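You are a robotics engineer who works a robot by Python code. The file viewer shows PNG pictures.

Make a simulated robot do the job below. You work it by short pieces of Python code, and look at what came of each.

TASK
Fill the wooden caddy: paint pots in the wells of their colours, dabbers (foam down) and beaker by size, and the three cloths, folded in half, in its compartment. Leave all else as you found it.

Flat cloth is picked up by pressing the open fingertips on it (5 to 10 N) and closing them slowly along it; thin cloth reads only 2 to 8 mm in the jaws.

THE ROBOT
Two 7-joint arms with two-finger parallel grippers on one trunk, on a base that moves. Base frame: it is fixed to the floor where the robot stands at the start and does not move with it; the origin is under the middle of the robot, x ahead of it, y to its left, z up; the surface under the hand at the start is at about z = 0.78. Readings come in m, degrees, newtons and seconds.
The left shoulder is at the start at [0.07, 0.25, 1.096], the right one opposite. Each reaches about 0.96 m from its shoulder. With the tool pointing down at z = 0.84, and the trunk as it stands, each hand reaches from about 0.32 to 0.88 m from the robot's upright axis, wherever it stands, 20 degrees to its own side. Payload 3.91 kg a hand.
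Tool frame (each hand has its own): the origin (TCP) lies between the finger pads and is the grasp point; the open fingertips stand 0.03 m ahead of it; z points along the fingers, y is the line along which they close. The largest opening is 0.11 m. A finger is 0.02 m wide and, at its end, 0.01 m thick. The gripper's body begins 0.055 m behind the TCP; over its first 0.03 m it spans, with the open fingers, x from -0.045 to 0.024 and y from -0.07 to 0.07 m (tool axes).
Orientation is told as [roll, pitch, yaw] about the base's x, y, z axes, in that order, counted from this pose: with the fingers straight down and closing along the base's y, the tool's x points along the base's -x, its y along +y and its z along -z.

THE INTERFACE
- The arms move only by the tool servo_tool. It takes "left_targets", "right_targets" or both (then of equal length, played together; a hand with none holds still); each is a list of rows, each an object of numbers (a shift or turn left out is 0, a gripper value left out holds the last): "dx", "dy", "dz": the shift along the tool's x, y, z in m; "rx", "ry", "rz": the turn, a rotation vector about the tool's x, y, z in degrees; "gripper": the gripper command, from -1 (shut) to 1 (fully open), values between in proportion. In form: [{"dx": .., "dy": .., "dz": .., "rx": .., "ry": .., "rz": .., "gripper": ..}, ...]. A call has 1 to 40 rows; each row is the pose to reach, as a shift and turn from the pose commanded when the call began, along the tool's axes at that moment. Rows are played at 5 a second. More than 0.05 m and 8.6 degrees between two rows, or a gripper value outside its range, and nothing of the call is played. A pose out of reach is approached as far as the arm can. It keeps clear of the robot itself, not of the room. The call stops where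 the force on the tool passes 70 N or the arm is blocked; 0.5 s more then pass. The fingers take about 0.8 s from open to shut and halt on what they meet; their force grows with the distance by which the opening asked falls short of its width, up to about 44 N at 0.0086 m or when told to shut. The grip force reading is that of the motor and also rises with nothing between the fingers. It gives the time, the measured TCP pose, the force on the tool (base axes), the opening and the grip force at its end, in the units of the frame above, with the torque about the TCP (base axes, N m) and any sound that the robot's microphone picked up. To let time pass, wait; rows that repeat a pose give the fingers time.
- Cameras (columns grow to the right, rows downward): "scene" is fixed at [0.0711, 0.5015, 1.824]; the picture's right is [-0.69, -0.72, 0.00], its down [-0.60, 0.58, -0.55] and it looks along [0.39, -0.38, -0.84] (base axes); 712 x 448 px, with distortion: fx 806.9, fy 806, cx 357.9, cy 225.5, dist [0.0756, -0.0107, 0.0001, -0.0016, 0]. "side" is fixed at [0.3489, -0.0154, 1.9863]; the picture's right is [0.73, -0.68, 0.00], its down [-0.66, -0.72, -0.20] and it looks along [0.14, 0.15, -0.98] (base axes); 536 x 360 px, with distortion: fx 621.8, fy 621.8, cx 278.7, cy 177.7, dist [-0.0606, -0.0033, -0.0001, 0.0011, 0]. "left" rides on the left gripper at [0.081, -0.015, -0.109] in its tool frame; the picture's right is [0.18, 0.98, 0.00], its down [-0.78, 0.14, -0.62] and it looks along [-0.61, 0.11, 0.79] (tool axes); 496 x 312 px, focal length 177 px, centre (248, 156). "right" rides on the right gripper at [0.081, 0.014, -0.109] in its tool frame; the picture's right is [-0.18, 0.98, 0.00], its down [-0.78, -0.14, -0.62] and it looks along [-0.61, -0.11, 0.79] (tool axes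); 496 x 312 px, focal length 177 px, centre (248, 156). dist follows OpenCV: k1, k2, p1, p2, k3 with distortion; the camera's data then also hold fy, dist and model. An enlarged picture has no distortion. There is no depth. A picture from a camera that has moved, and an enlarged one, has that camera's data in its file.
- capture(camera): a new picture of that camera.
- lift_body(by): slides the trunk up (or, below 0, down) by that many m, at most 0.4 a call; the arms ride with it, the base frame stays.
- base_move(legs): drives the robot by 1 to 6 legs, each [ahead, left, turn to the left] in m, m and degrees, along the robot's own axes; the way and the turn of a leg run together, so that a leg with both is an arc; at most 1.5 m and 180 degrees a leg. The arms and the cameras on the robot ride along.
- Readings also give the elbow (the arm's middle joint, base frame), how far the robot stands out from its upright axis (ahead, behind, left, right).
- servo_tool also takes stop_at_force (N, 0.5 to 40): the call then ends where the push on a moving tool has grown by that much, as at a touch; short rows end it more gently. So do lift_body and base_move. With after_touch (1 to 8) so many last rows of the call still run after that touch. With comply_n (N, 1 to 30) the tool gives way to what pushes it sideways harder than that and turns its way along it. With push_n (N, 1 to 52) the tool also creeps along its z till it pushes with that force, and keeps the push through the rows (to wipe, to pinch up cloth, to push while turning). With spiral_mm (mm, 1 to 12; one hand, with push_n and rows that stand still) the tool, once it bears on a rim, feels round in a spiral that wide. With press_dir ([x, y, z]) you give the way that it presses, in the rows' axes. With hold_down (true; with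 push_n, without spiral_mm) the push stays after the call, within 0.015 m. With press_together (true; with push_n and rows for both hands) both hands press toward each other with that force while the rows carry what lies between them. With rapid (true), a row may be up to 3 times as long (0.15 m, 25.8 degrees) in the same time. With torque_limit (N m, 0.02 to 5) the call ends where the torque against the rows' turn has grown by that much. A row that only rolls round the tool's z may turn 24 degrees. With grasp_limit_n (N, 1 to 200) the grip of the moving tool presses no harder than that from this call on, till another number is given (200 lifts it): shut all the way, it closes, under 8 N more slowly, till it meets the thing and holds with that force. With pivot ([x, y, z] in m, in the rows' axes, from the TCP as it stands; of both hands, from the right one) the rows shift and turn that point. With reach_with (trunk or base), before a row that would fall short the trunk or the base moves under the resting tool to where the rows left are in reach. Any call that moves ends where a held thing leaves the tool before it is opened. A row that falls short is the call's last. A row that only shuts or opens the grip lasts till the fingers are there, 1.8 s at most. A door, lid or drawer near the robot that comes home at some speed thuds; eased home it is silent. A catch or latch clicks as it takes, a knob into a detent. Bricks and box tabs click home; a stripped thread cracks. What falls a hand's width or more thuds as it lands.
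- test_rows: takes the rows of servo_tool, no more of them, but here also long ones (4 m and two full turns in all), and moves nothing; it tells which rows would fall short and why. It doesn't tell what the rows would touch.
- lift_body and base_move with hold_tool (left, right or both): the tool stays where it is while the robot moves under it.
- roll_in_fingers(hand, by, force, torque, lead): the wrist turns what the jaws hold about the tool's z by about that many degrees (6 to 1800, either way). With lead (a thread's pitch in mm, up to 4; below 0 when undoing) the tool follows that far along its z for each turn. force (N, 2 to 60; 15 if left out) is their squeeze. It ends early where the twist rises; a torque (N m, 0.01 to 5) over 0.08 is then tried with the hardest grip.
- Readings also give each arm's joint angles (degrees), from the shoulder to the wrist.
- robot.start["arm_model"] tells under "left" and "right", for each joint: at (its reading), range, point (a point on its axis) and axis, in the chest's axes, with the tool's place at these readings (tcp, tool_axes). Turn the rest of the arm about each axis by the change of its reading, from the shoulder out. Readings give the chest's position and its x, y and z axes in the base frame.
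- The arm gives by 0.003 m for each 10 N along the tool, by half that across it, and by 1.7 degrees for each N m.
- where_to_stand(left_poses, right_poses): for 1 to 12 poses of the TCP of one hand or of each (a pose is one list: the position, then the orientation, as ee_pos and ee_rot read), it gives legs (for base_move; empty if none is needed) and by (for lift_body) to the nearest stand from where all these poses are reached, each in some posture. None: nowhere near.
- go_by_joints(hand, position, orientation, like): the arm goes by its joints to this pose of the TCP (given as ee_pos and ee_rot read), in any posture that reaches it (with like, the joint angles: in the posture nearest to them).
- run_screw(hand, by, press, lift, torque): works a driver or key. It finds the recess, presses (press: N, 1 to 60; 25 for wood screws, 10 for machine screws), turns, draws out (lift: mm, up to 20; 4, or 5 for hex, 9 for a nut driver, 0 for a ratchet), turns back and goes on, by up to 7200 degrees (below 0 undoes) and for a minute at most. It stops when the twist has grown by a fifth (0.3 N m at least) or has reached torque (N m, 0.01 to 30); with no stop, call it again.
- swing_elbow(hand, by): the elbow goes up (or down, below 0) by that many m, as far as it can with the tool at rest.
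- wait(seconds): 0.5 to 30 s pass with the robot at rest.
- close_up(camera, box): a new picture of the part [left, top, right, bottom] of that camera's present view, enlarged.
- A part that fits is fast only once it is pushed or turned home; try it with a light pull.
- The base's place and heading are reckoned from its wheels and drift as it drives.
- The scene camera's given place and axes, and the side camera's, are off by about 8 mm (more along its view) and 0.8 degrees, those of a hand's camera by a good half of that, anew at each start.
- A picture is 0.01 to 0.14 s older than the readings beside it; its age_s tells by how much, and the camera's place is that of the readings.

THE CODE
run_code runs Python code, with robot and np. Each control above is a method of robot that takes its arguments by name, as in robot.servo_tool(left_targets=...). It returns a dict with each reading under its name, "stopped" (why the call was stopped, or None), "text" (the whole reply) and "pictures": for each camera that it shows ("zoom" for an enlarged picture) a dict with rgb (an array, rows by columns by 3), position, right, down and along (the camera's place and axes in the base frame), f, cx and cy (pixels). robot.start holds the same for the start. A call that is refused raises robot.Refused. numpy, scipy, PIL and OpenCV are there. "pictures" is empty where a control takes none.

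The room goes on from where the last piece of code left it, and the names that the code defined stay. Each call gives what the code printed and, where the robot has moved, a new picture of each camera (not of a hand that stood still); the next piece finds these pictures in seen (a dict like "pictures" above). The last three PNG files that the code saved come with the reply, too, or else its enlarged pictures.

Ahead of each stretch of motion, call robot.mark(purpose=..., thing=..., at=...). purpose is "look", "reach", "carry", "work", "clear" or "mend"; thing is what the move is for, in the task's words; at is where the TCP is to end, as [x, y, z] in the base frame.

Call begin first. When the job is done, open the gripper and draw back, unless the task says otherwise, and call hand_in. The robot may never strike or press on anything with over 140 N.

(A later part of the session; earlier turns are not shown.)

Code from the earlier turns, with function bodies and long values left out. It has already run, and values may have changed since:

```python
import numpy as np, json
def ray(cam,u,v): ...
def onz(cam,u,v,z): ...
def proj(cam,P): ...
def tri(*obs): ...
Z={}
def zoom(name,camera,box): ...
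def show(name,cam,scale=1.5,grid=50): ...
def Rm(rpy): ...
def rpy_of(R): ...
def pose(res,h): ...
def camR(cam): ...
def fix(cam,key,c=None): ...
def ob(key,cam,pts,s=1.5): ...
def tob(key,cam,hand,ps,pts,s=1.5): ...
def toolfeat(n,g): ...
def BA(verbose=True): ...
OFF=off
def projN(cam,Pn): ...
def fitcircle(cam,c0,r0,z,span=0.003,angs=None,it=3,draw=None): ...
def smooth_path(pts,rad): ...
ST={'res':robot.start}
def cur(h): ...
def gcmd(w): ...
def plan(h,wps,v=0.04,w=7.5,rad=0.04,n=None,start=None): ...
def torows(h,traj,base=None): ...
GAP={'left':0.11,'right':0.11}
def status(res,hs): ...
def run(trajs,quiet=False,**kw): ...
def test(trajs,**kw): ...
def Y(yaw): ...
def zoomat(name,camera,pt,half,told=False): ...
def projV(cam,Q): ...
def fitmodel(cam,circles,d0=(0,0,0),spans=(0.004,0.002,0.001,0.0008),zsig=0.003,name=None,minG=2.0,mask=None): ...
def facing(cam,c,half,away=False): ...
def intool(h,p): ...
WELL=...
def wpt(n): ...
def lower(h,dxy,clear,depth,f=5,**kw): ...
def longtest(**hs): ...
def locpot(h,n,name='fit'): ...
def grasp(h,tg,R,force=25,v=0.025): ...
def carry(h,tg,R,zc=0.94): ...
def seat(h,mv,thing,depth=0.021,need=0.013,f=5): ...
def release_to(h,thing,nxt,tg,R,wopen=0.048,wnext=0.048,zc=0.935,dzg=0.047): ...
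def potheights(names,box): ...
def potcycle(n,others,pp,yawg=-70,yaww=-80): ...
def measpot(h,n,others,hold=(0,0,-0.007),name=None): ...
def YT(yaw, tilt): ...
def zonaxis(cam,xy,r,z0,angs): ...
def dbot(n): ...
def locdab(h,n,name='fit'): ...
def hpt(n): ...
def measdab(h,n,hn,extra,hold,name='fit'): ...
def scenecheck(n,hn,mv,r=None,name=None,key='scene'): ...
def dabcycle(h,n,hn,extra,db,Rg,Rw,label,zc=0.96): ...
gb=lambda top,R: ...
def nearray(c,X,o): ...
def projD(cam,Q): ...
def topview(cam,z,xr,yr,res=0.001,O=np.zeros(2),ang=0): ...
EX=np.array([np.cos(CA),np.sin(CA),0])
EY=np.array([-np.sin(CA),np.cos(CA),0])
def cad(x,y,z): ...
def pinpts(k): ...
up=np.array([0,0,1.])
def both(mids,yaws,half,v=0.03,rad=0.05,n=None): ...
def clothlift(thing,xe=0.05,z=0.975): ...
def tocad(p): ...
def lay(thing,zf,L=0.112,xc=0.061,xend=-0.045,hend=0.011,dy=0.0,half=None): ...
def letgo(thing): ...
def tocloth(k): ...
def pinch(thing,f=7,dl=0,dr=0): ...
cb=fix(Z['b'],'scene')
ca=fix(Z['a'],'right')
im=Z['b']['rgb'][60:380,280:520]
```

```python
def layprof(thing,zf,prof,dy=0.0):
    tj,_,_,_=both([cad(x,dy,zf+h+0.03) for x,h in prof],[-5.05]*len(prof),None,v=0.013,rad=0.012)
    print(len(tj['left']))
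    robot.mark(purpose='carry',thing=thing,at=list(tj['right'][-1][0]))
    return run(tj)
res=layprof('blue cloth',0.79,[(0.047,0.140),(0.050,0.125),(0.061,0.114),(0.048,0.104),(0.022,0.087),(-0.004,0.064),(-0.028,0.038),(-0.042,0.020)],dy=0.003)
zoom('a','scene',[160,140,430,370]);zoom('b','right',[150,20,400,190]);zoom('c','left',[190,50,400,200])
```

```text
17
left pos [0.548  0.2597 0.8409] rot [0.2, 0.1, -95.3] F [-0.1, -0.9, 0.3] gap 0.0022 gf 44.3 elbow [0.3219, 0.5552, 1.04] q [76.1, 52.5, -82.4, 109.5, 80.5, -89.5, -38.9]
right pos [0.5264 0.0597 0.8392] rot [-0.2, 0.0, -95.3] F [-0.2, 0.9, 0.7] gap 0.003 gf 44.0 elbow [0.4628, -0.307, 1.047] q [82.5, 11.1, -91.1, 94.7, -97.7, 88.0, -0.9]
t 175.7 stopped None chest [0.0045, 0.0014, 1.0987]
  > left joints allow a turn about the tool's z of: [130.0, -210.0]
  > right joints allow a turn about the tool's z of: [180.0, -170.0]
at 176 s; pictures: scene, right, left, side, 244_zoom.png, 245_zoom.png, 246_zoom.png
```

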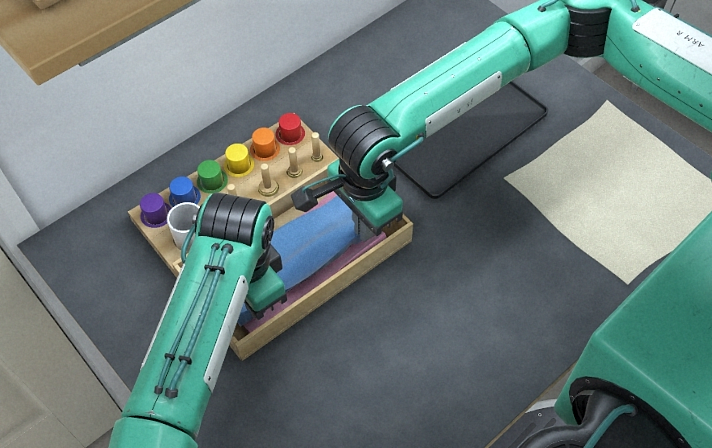

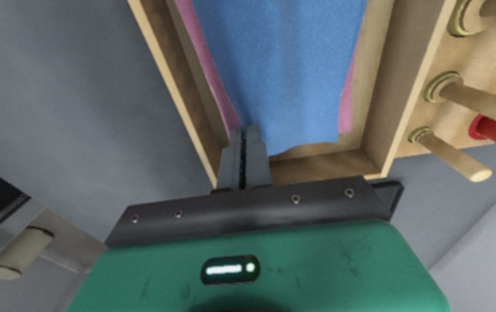

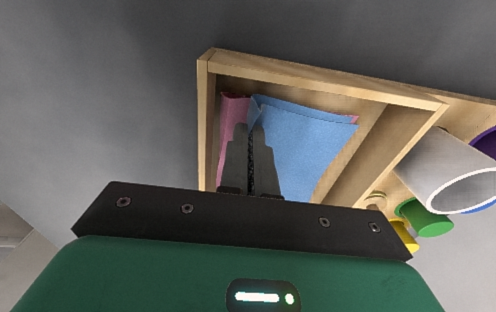

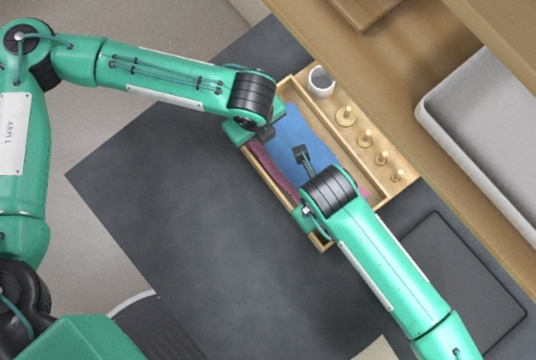

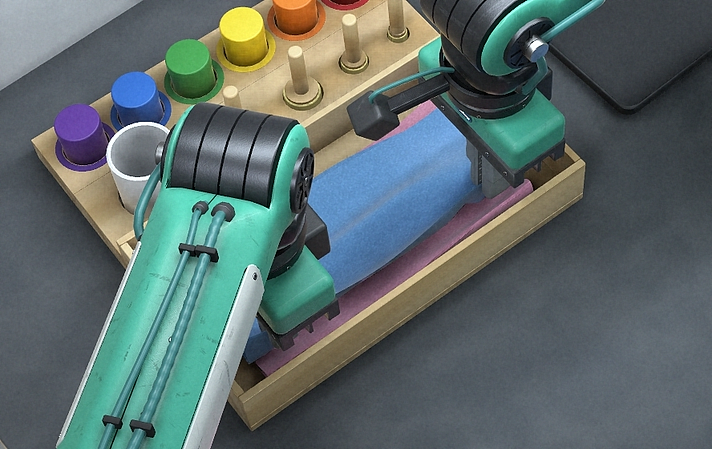

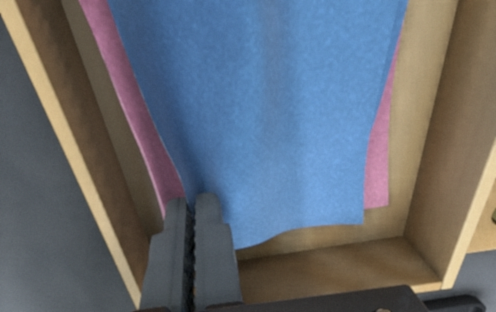

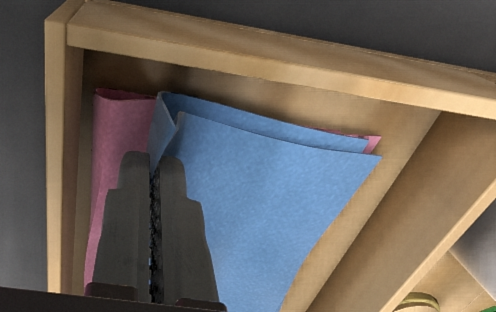

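```python
r0=letgo('blue cloth'); status(r0,['left','right'])
res=tocloth('white')
zoom('a','scene',[160,140,430,370]);zoom('c','side',[210,60,410,260])
```

```text
left pos [0.5484 0.26   0.8425] rot [0.1, 0.1, -95.3] F [-0.1, 0.4, 0.3] gap 0.017 gf 0.0 elbow [0.3219, 0.5552, 1.04] q [76.3, 52.5, -82.2, 109.4, 80.7, -89.7, -39.0]
right pos [0.5264 0.0592 0.841 ] rot [-0.2, 0.0, -95.3] F [-0.3, -0.5, -0.2] gap 0.017 gf 0.2 elbow [0.463, -0.3072, 1.0481] q [82.6, 11.1, -91.0, 94.7, -97.5, 88.1, -0.9]
t 176.7 stopped None chest [0.0045, 0.0014, 1.0987]
  > left joints allow a turn about the tool's z of: [130.0, -210.0]
  > right joints allow a turn about the tool's z of: [180.0, -170.0]
left pos [ 0.3362 -0.1961  0.8191] rot [0.1, 0.2, -93.6] F [-0.1, 0.7, 0.5] gap 0.0492 gf 0.0 elbow [0.449, 0.1569, 1.0071] q [76.6, -10.5, -93.5, 100.4, 76.7, -91.5, 17.6]
right pos [ 0.3207 -0.3972  0.8159] rot [0.3, 0.1, -93.4] F [-0.7, -0.4, -0.3] gap 0.0492 gf 0.0 elbow [0.064, -0.65, 1.099] q [71.2, 93.7, -91.2, 140.3, -105.2, 76.2, -38.1]
t 182.2 stopped None chest [0.0031, -0.0025, 1.0974]
  > left joints allow a turn about the tool's z of: [190.0, -160.0]
  > right joints allow a turn about the tool's z of: [210.0, -130.0]
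at 182 s; pictures: scene, right, left, side, 250_zoom.png, 251_zoom.png
```

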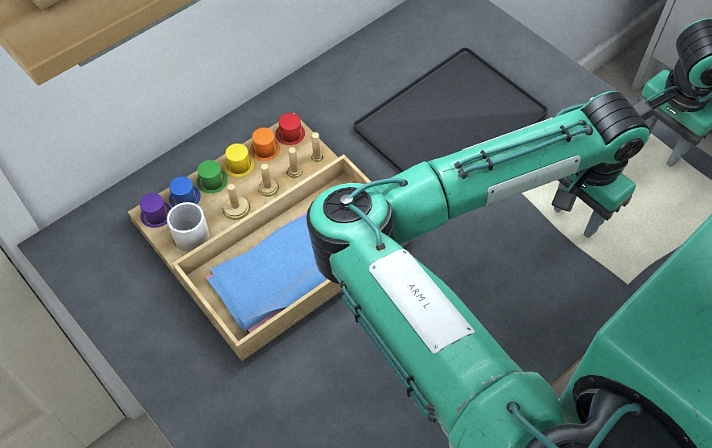

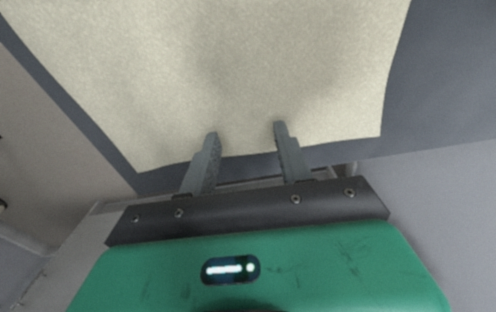

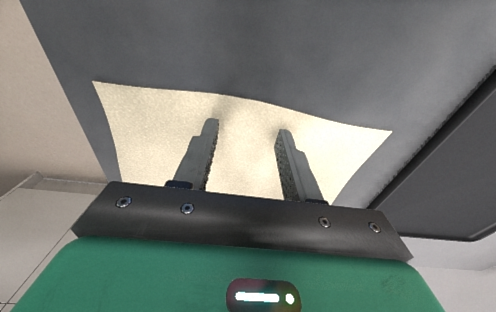

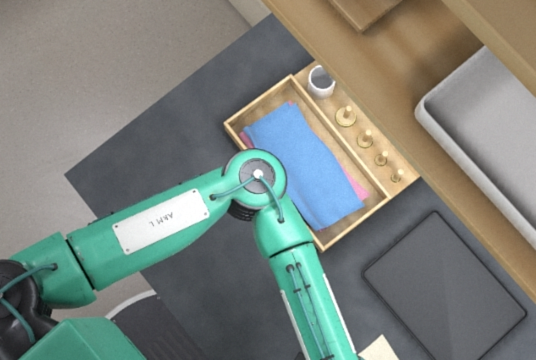

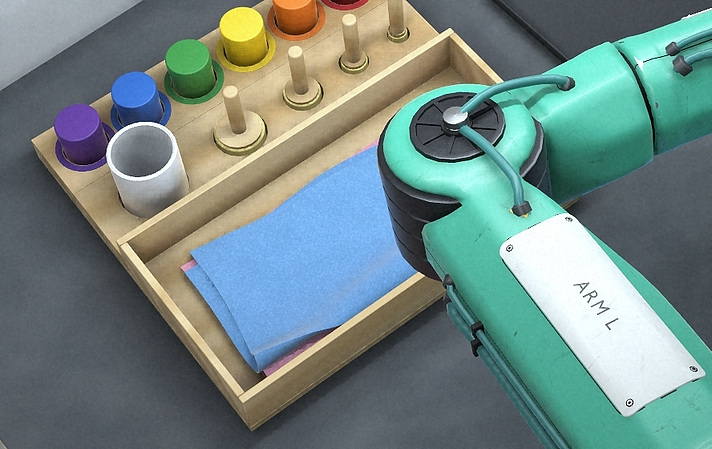

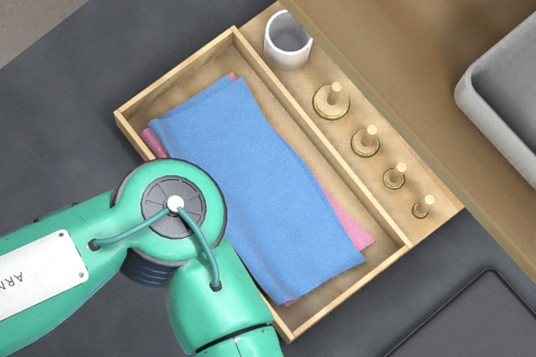

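```python
ca=fix(Z['a'],'scene');cc=fix(Z['c'],'side')
for a_,b_ in [((190,252),(242,76)),((185,272),(229,75)),((255,372),(147,122))]:
    q,e=tri((ca,*a_),(cc,*b_));print(tocad(q),e)
print(tocad(onz(cc,366,260,0.794)),tocad(onz(cc,277,305,0.803)))
for h,uv in (('left',[(92,81),(392,130)]),('right',[(138,173),(380,136)])):
    c=fix(seen[h],h); q=[onz(c,*x,0.781-OFF[h][2]) for x in uv]; print(h,[intool(h,x) for x in q])
zoom('a','side',[310,165,390,240]);zoom('b','scene',[195,255,290,345])
```

```text
[0.0616 0.1125 0.7924] [0.0003, 0.0003]
[0.052  0.1238 0.7874] [0.0, 0.0]
[-0.0568  0.1318  0.8028] [0.0004, 0.0004]
[ 0.0408 -0.136   0.794 ] [-0.0677 -0.1166  0.803 ]
left [array([ 0.0211, -0.1225,  0.037 ]), array([0.0214, 0.1269, 0.0374])]
right [array([-0.0296, -0.1287,  0.0345]), array([-0.03  ,  0.1267,  0.0358])]
at 182 s; pictures: 253_zoom.png, 254_zoom.png
```

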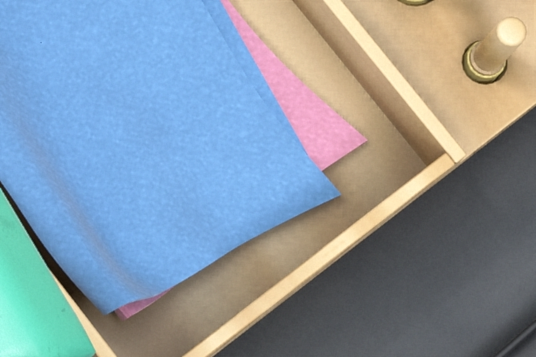

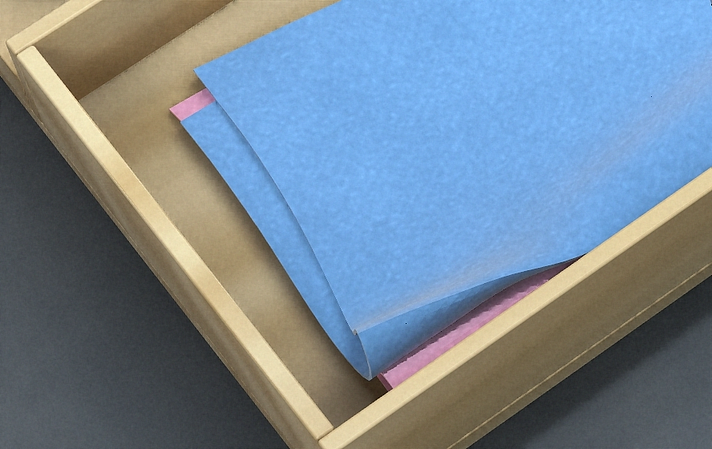

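```python
pl,Rl=cur('left');pr,Rr=cur('right')
robot.mark(purpose='reach',thing='white cloth',at=list(pr-[0,0,0.002]))
run({'left':[(pl+Rl@[0,0.0032,0.0035],Rl,None)]},quiet=True)
def pinch(thing,f=6.5):
    robot.mark(purpose='work',thing=thing,at=list(cur('right')[0]-[0,0,0.004]))
    rows=[{'dz':0.002}]*5+[{'dz':0.002,'gripper':gcmd(w)} for w in (0.044,0.039,0.034,0.029,0.024,0.019,0.014,0.009,0.004,0,0)]
    res=robot.servo_tool(left_targets=rows,right_targets=rows,push_n=f,grasp_limit_n=200); ST['res']=res; GAP['left']=GAP['right']=0
    status(res,['left','right']); return res
res=pinch('white cloth')
```

```text
left pos [ 0.3392 -0.1963  0.8106] rot [0.0, 0.1, -93.5] F [0.1, 0.9, 7.5] gap 0.0022 gf 44.5 elbow [0.448, 0.1589, 1.001] q [75.9, -10.3, -94.1, 99.6, 76.0, -90.9, 16.8]
right pos [ 0.3201 -0.3966  0.8117] rot [0.3, 0.0, -93.4] F [-2.3, 0.3, 5.2] gap 0.0022 gf 43.9 elbow [0.0672, -0.6499, 1.099] q [70.3, 93.3, -91.2, 140.1, -106.0, 75.8, -37.8]
t 188.4 stopped None chest [0.002, -0.0019, 1.0976]
  > left joints allow a turn about the tool's z of: [190.0, -160.0]
  > right joints allow a turn about the tool's z of: [210.0, -130.0]
at 188 s; pictures: scene, right, left, side
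```

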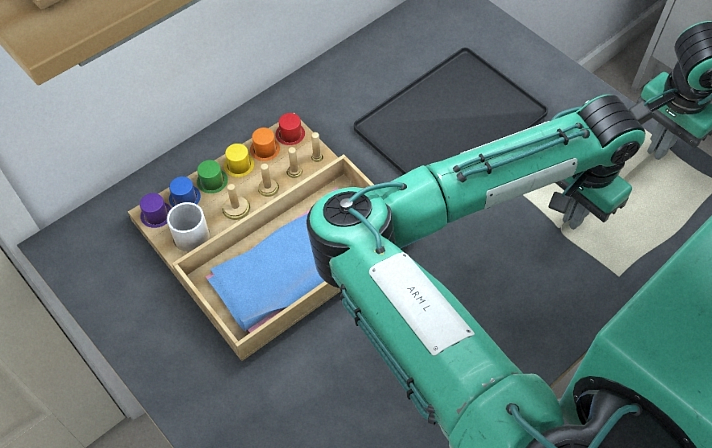

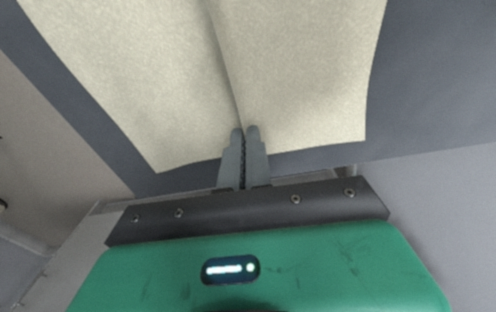

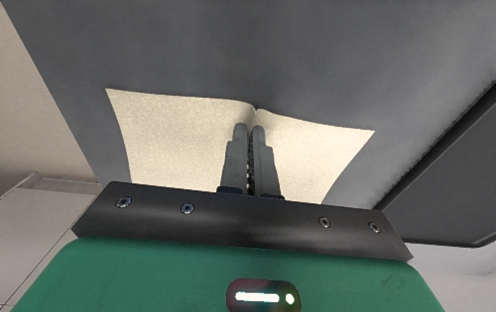

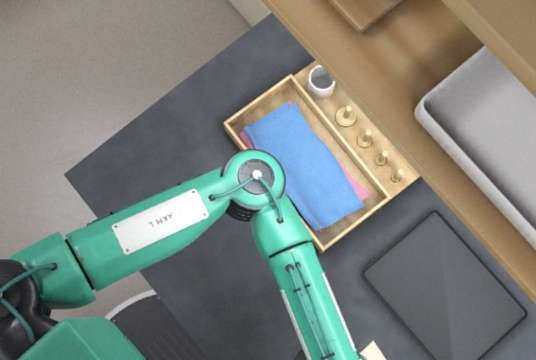

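```python
for h,uv in (('left',[(105,88),(375,130)]),('right',[(156,173),(365,140)])):
    c=fix(seen[h],h); q=[onz(c,*x,0.781-OFF[h][2]) for x in uv]; print(h,[intool(h,x) for x in q])
_,m0,y0,h0=both([cur('left')[0]],[0],None)
tj,_,_,_=both([(m0[0],m0[1],0.995),cad(0.052,0,0.982)],[y0,-5.05],None,v=0.028,rad=0.05)
print(len(tj['left']),h0)
N=len(tj['left']); r=robot.test_rows(left_targets=torows('left',tj['left']),right_targets=torows('right',tj['right'])); print(r['text'])
if 'every row is in reach' in r['text']:
    robot.mark(purpose='carry',thing='white cloth',at=list(tj['right'][-1][0]))
    res=run(tj)
    zoom('a','scene',[170,110,370,280]);zoom('b','left',[190,50,310,150]);zoom('c','side',[260,60,410,210])
```

```text
left [array([ 0.021 , -0.1085,  0.0286]), array([0.0226, 0.1037, 0.0286])]
right [array([-0.0304, -0.1059,  0.0304]), array([-0.0292,  0.1105,  0.0316])]
28 0.09897329185189305
every row is in reach
left pos [0.6417 0.2475 0.9789] rot [-0.2, 0.1, -94.9] F [-0.2, 0.5, 0.2] gap 0.0022 gf 44.1 elbow [0.38, 0.5039, 1.1031] q [90.3, 42.1, -79.3, 90.3, 90.1, -100.9, -46.8]
right pos [0.6199 0.0474 0.9797] rot [0.0, 0.1, -95.2] F [-0.4, -0.6, -0.3] gap 0.0022 gf 44.3 elbow [0.4681, -0.289, 1.1139] q [91.9, 8.5, -81.2, 77.9, -90.3, 99.0, -15.3]
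t 195.2 stopped None chest [0.005, 0.0011, 1.0973]
  > left joints allow a turn about the tool's z of: [120.0, -220.0]
  > right joints allow a turn about the tool's z of: [190.0, -150.0]
at 197 s; pictures: scene, right, left, side, 260_zoom.png, 261_zoom.png, 262_zoom.png
```

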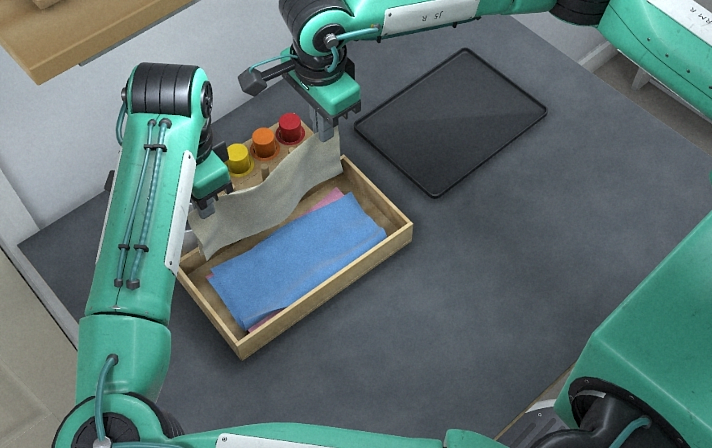

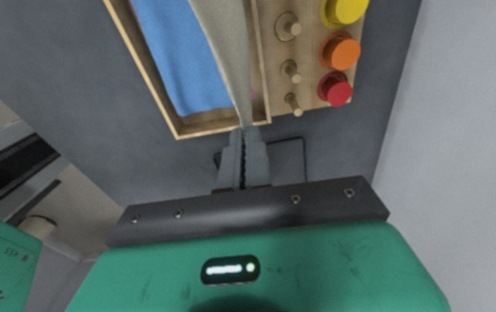

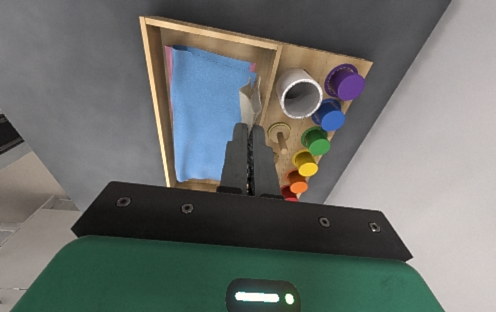

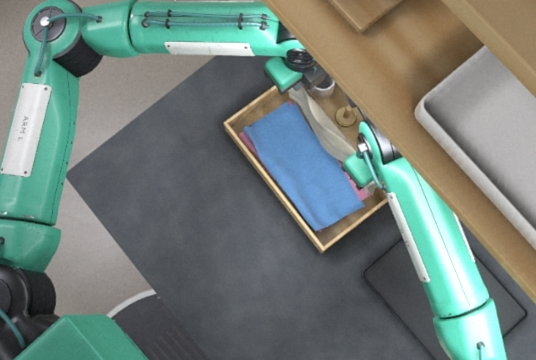

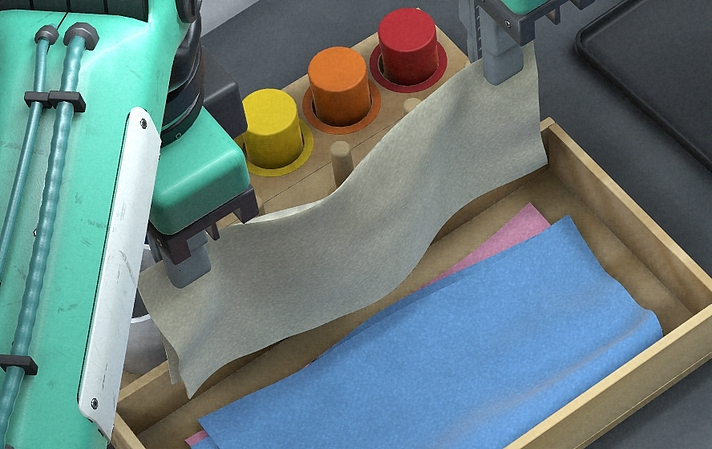

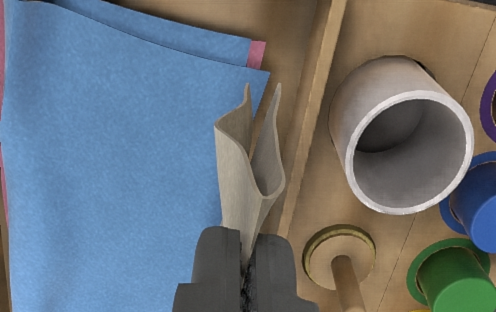

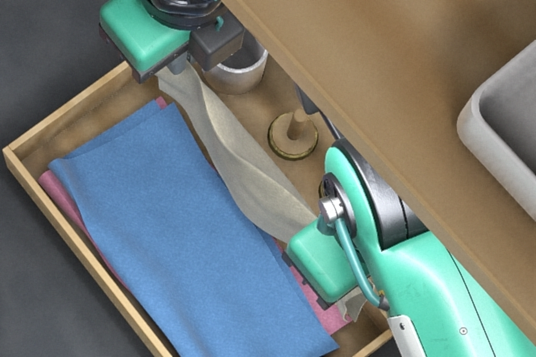

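```python
def layprof(thing,zf,prof,dy=0.0,half=None):
    tj,_,_,h0=both([cad(x,dy,zf+h+0.03) for x,h in prof],[-5.05]*len(prof),half,v=0.013,rad=0.012)
    print(len(tj['left']),h0)
    robot.mark(purpose='carry',thing=thing,at=list(tj['right'][-1][0]))
    return run(tj)
h0=both([cur('left')[0]],[0],None)[3]
res=layprof('white cloth',0.793,[(0.056,0.135),(0.063,0.118),(0.050,0.107),(0.022,0.088),(-0.004,0.065),(-0.029,0.039),(-0.044,0.022)],dy=0.0,half=h0+0.0016)
zoom('a','scene',[160,140,430,370]);zoom('b','right',[150,20,400,190]);zoom('c','left',[190,50,400,200])
```

```text
16 0.09898307936208087
left pos [0.5459 0.2578 0.846 ] rot [0.2, -0.2, -95.4] F [0.1, 0.2, 0.5] gap 0.0022 gf 43.8 elbow [0.323, 0.5571, 1.0491] q [78.4, 52.8, -84.5, 110.0, 81.9, -88.5, -38.5]
right pos [0.5235 0.0539 0.8451] rot [-0.1, 0.0, -94.8] F [-0.3, -0.3, -0.1] gap 0.0022 gf 43.2 elbow [0.4609, -0.3131, 1.037] q [80.9, 11.9, -88.3, 96.0, -99.1, 90.6, -1.3]
t 201.2 stopped None chest [0.0045, 0.0016, 1.0987]
  > left joints allow a turn about the tool's z of: [130.0, -210.0]
  > right joints allow a turn about the tool's z of: [180.0, -170.0]
at 201 s; pictures: scene, right, left, side, 265_zoom.png, 266_zoom.png, 267_zoom.png
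```

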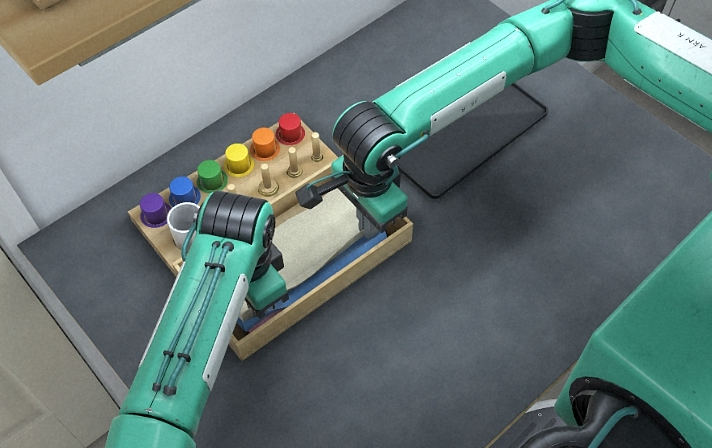

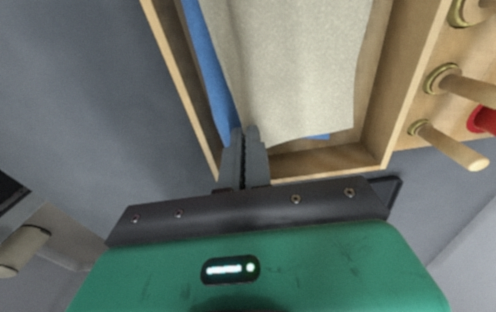

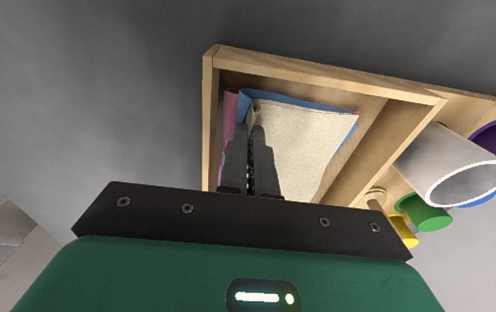

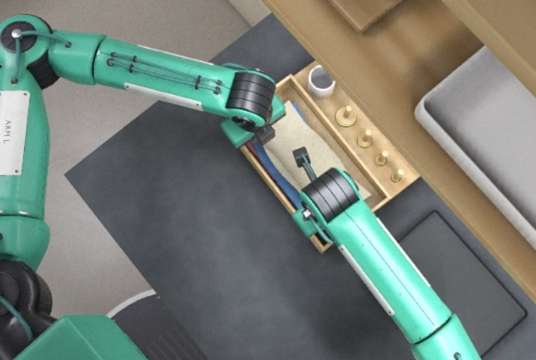

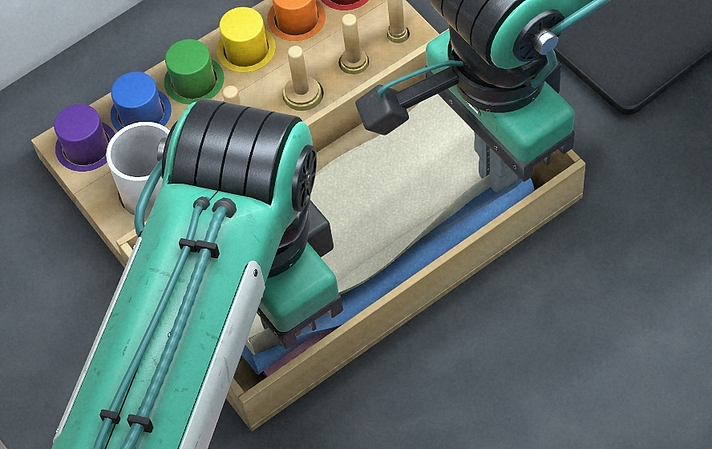

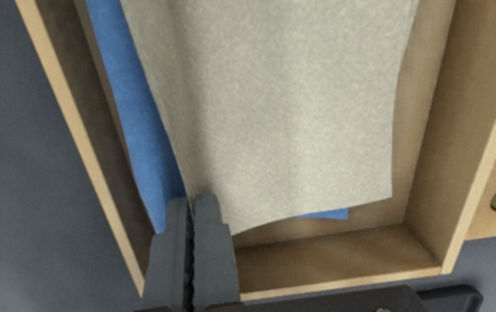

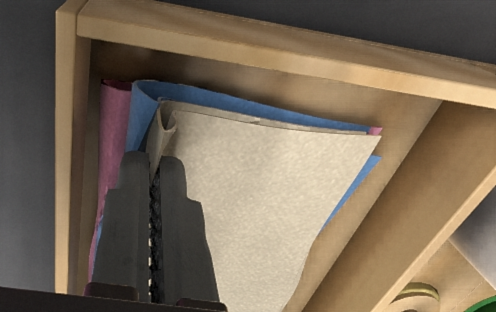

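```python
pl,Rl=cur('left');pr,Rr=cur('right')
robot.mark(purpose='clear',thing='white cloth',at=[0.40,-0.15,0.95])
run({'left':[(pl,Rl,0.015)],'right':[(pr,Rr,0.015)]},quiet=True)
tj={}
for h,p,R,g,yw in (('left',pl,Rl,(0.40,0.42,0.95),-85),('right',pr,Rr,(0.40,-0.15,0.95),-80)):
    a=[(p-0.006*EX+up*0.005,R,0.015),(p-0.010*EX+up*0.018,R,0.015)]
    tj[h]=a+plan(h,[(p-0.02*EX+up*0.075,None,0.015),(g,Y(yw),0.11)],start=(a[-1][0],R),rad=0.04,n=11)
res=run(tj)
zoom('a','scene',[160,140,430,370]);zoom('c','side',[210,60,410,260])
```

```text
left pos [0.4001 0.4189 0.9508] rot [-0.2, -0.2, -84.9] F [-0.3, 0.5, 0.5] gap 0.1099 gf 0.0 elbow [0.1102, 0.648, 1.0989] q [84.3, 87.0, -76.3, 128.6, 94.9, -96.4, -43.1]
right pos [ 0.3996 -0.1494  0.9497] rot [0.1, -0.1, -80.0] F [0.0, -0.2, -0.2] gap 0.1099 gf 0.0 elbow [0.3701, -0.515, 1.0819] q [86.0, 44.2, -77.7, 133.2, -85.8, 98.9, -11.0]
t 204.6 stopped None chest [0.0027, 0.0012, 1.0981]
  > left joints allow a turn about the tool's z of: [120.0, -210.0]
  > right joints allow a turn about the tool's z of: [180.0, -160.0]
at 205 s; pictures: scene, right, left, side, 271_zoom.png, 272_zoom.png
```

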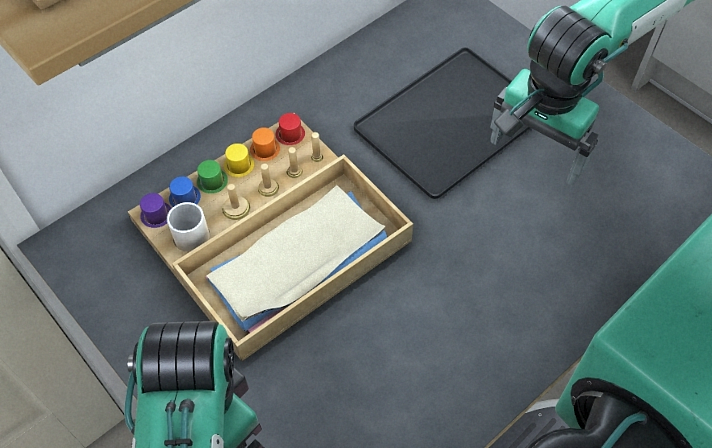

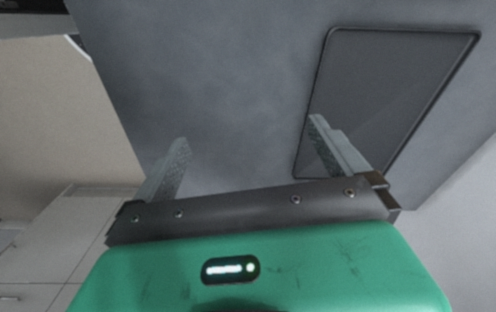

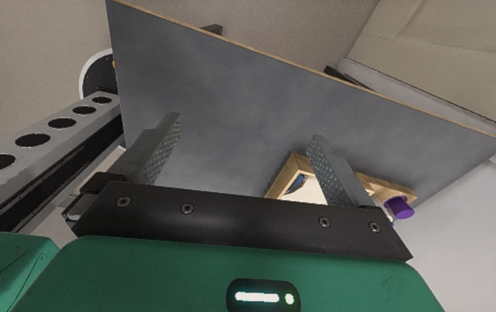

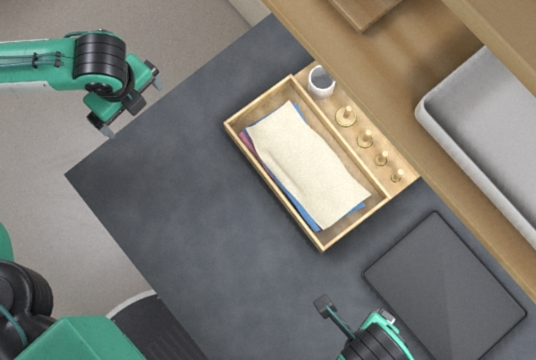

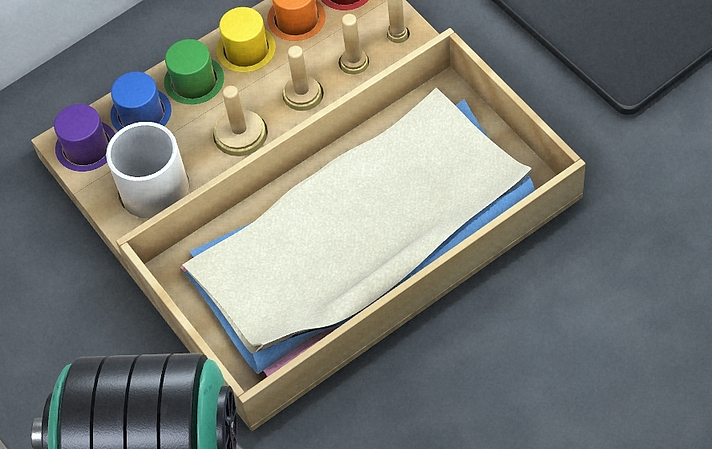

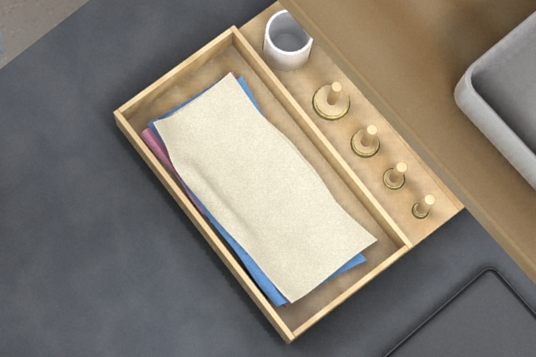

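```python
ca=fix(Z['a'],'scene');cc=fix(Z['c'],'side')
for a_,b_ in [((183,265),(231,72)),((437,87),(377,240)),((531,167),(292,303)),((256,346),(153,122))]:
    q,e=tri((ca,*a_),(cc,*b_));print(tocad(q),e)
potheights(['red','orange','yellow'],[215,100,335,185]);potheights(['green','blue','purple'],[125,150,245,235])
cs=fix(zoom('d','scene',[150,110,350,260]),'scene');cd=fix(zoom('e','side',[290,55,430,200]),'side')
print(fitmodel(cs,[(wpt(n),0.024,facing(cs,wpt(n),70)) for n in WELL],zsig=0.00001,spans=(0.002,0.001)))
for n,hn in (('D4','H2'),('D3','H3'),('D2','H4'),('D1','H5')):
    t0=hpt(hn)+[0,0,0.055]
    d1=fitmodel(cs,[(t0,0.0056,facing(cs,t0,85,True))],zsig=0.00001,spans=(0.004,0.002,0.001));print(n,d1)
zoom('f','scene',[195,255,315,345]);zoom('g','scene',[290,170,410,280]);zoom('h','scene',[120,100,350,270])
```

```text
[0.0541 0.1232 0.7948] [0.0003, 0.0003]
[ 0.0643 -0.1262  0.7928] [0.0003, 0.0003]
[-0.0555 -0.1253  0.8198] [0.0004, 0.0004]
[-0.0532  0.1227  0.8262] [0.0022, 0.0022]
red top rim z if on axis 0.8353 lateral [-0.0009 -0.0013] 55 57
orange top rim z if on axis 0.837 lateral [-0.0003 -0.0004] 57 57
yellow top rim z if on axis 0.8365 lateral [-0.0002 -0.0004] 57 57
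green top rim z if on axis 0.8359 lateral [0.0001 0.0003] 57 57
blue top rim z if on axis 0.8355 lateral [-0.0001 -0.0001] 57 57
purple top rim z if on axis 0.837 lateral [0.     0.0001] 55 57
(array([ 0.0002, -0.0001, -0.    ]), 240, 272)
D4 (array([ 0.0012, -0.0006, -0.    ]), 57, 57)
D3 (array([ 0.0011, -0.0002, -0.    ]), 52, 57)
D2 (array([-0.    , -0.0007, -0.    ]), 55, 57)
D1 (array([ 0.0011, -0.0006, -0.    ]), 51, 57)
at 205 s; pictures: 278_zoom.png, 279_zoom.png, 280_zoom.png
```

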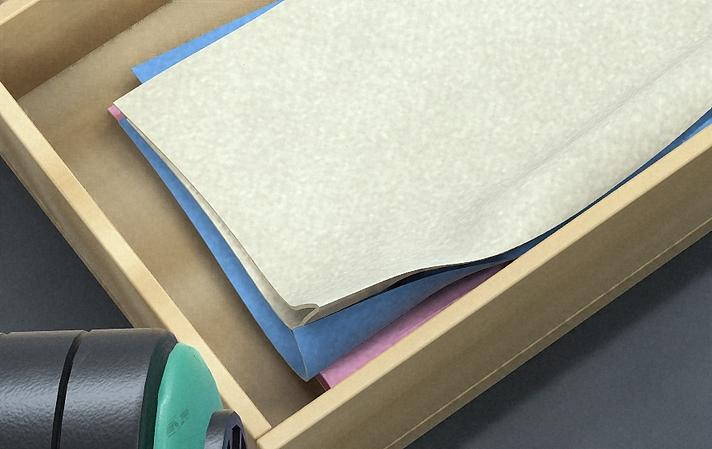

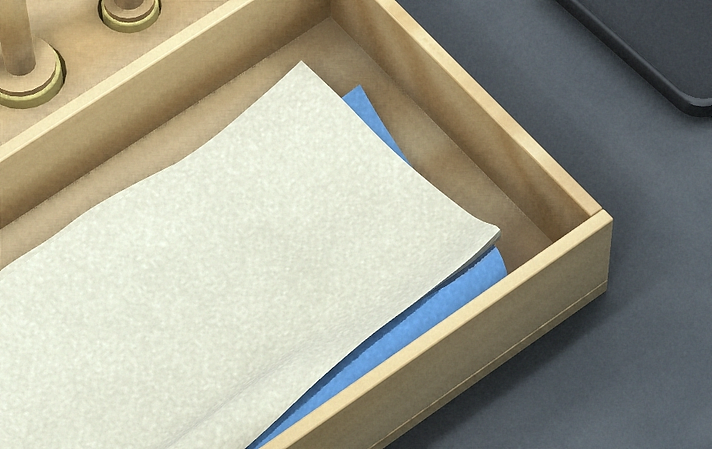

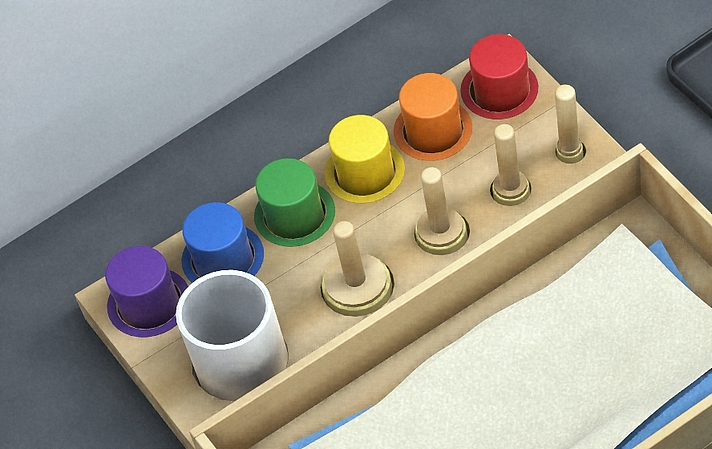

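```python
c1=fix(zoom('f','scene',[215,285,305,345]),'scene');c2=fix(zoom('g','side',[228,108,308,168]),'side');c3=fix(zoom('h','left',[262,145,342,205]),'left')
```

```text
at 205 s; pictures: 281_zoom.png, 282_zoom.png, 283_zoom.png
```

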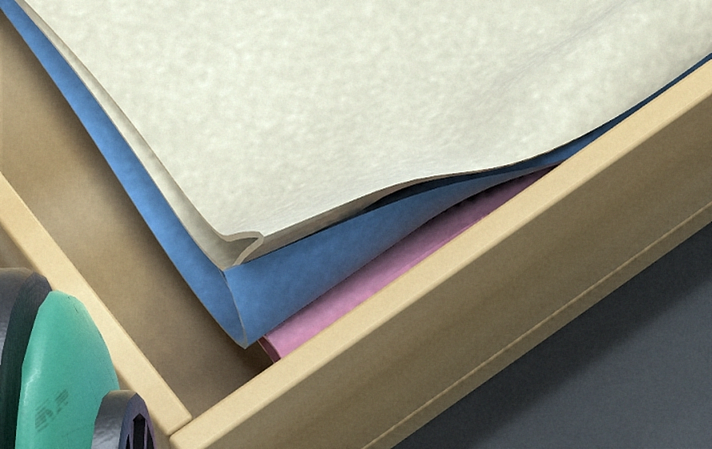

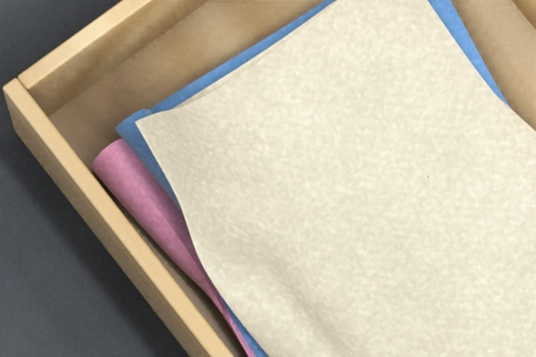

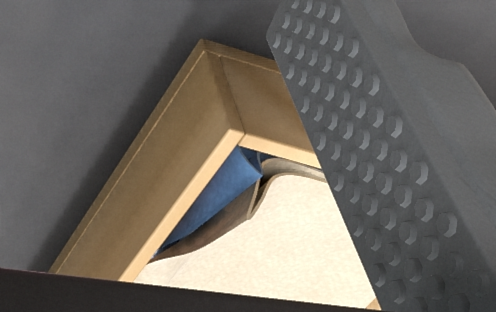

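```python
c3['position']=c3['position']+np.array([-0.004,-0.002,0])
q,e=tri((c1,262,235),(c2,135,122),(c3,249,219));print('white tip',tocad(q),e)
q,e=tri((c1,262,235),(c2,135,122));print('white tip',tocad(q),e)
q,e=tri((c1,224,271),(c3,261,176));print('blue top',tocad(q),e)
q,e=tri((c1,245,348),(c2,116,129));print('blue foot',tocad(q),e)
q,e=tri((c1,166,436),(c2,3,86),(c3,237,132));print('rim',tocad(q),e)
```

```text
white tip [-0.0547  0.1204  0.83  ] [0.0002, 0.0013, 0.0015]
white tip [-0.0554  0.1201  0.83  ] [0.0005, 0.0005]
blue top [-0.0477  0.1271  0.8126] [0.0005, 0.0005]
blue foot [-0.0577  0.1302  0.7988] [0.0005, 0.0005]
rim [-0.0802  0.1565  0.8314] [0.0022, 0.003, 0.0011]
at 205 s; pictures: none, as the robot has not moved
```

Request:
hand_in()

```text
Handed in.
```

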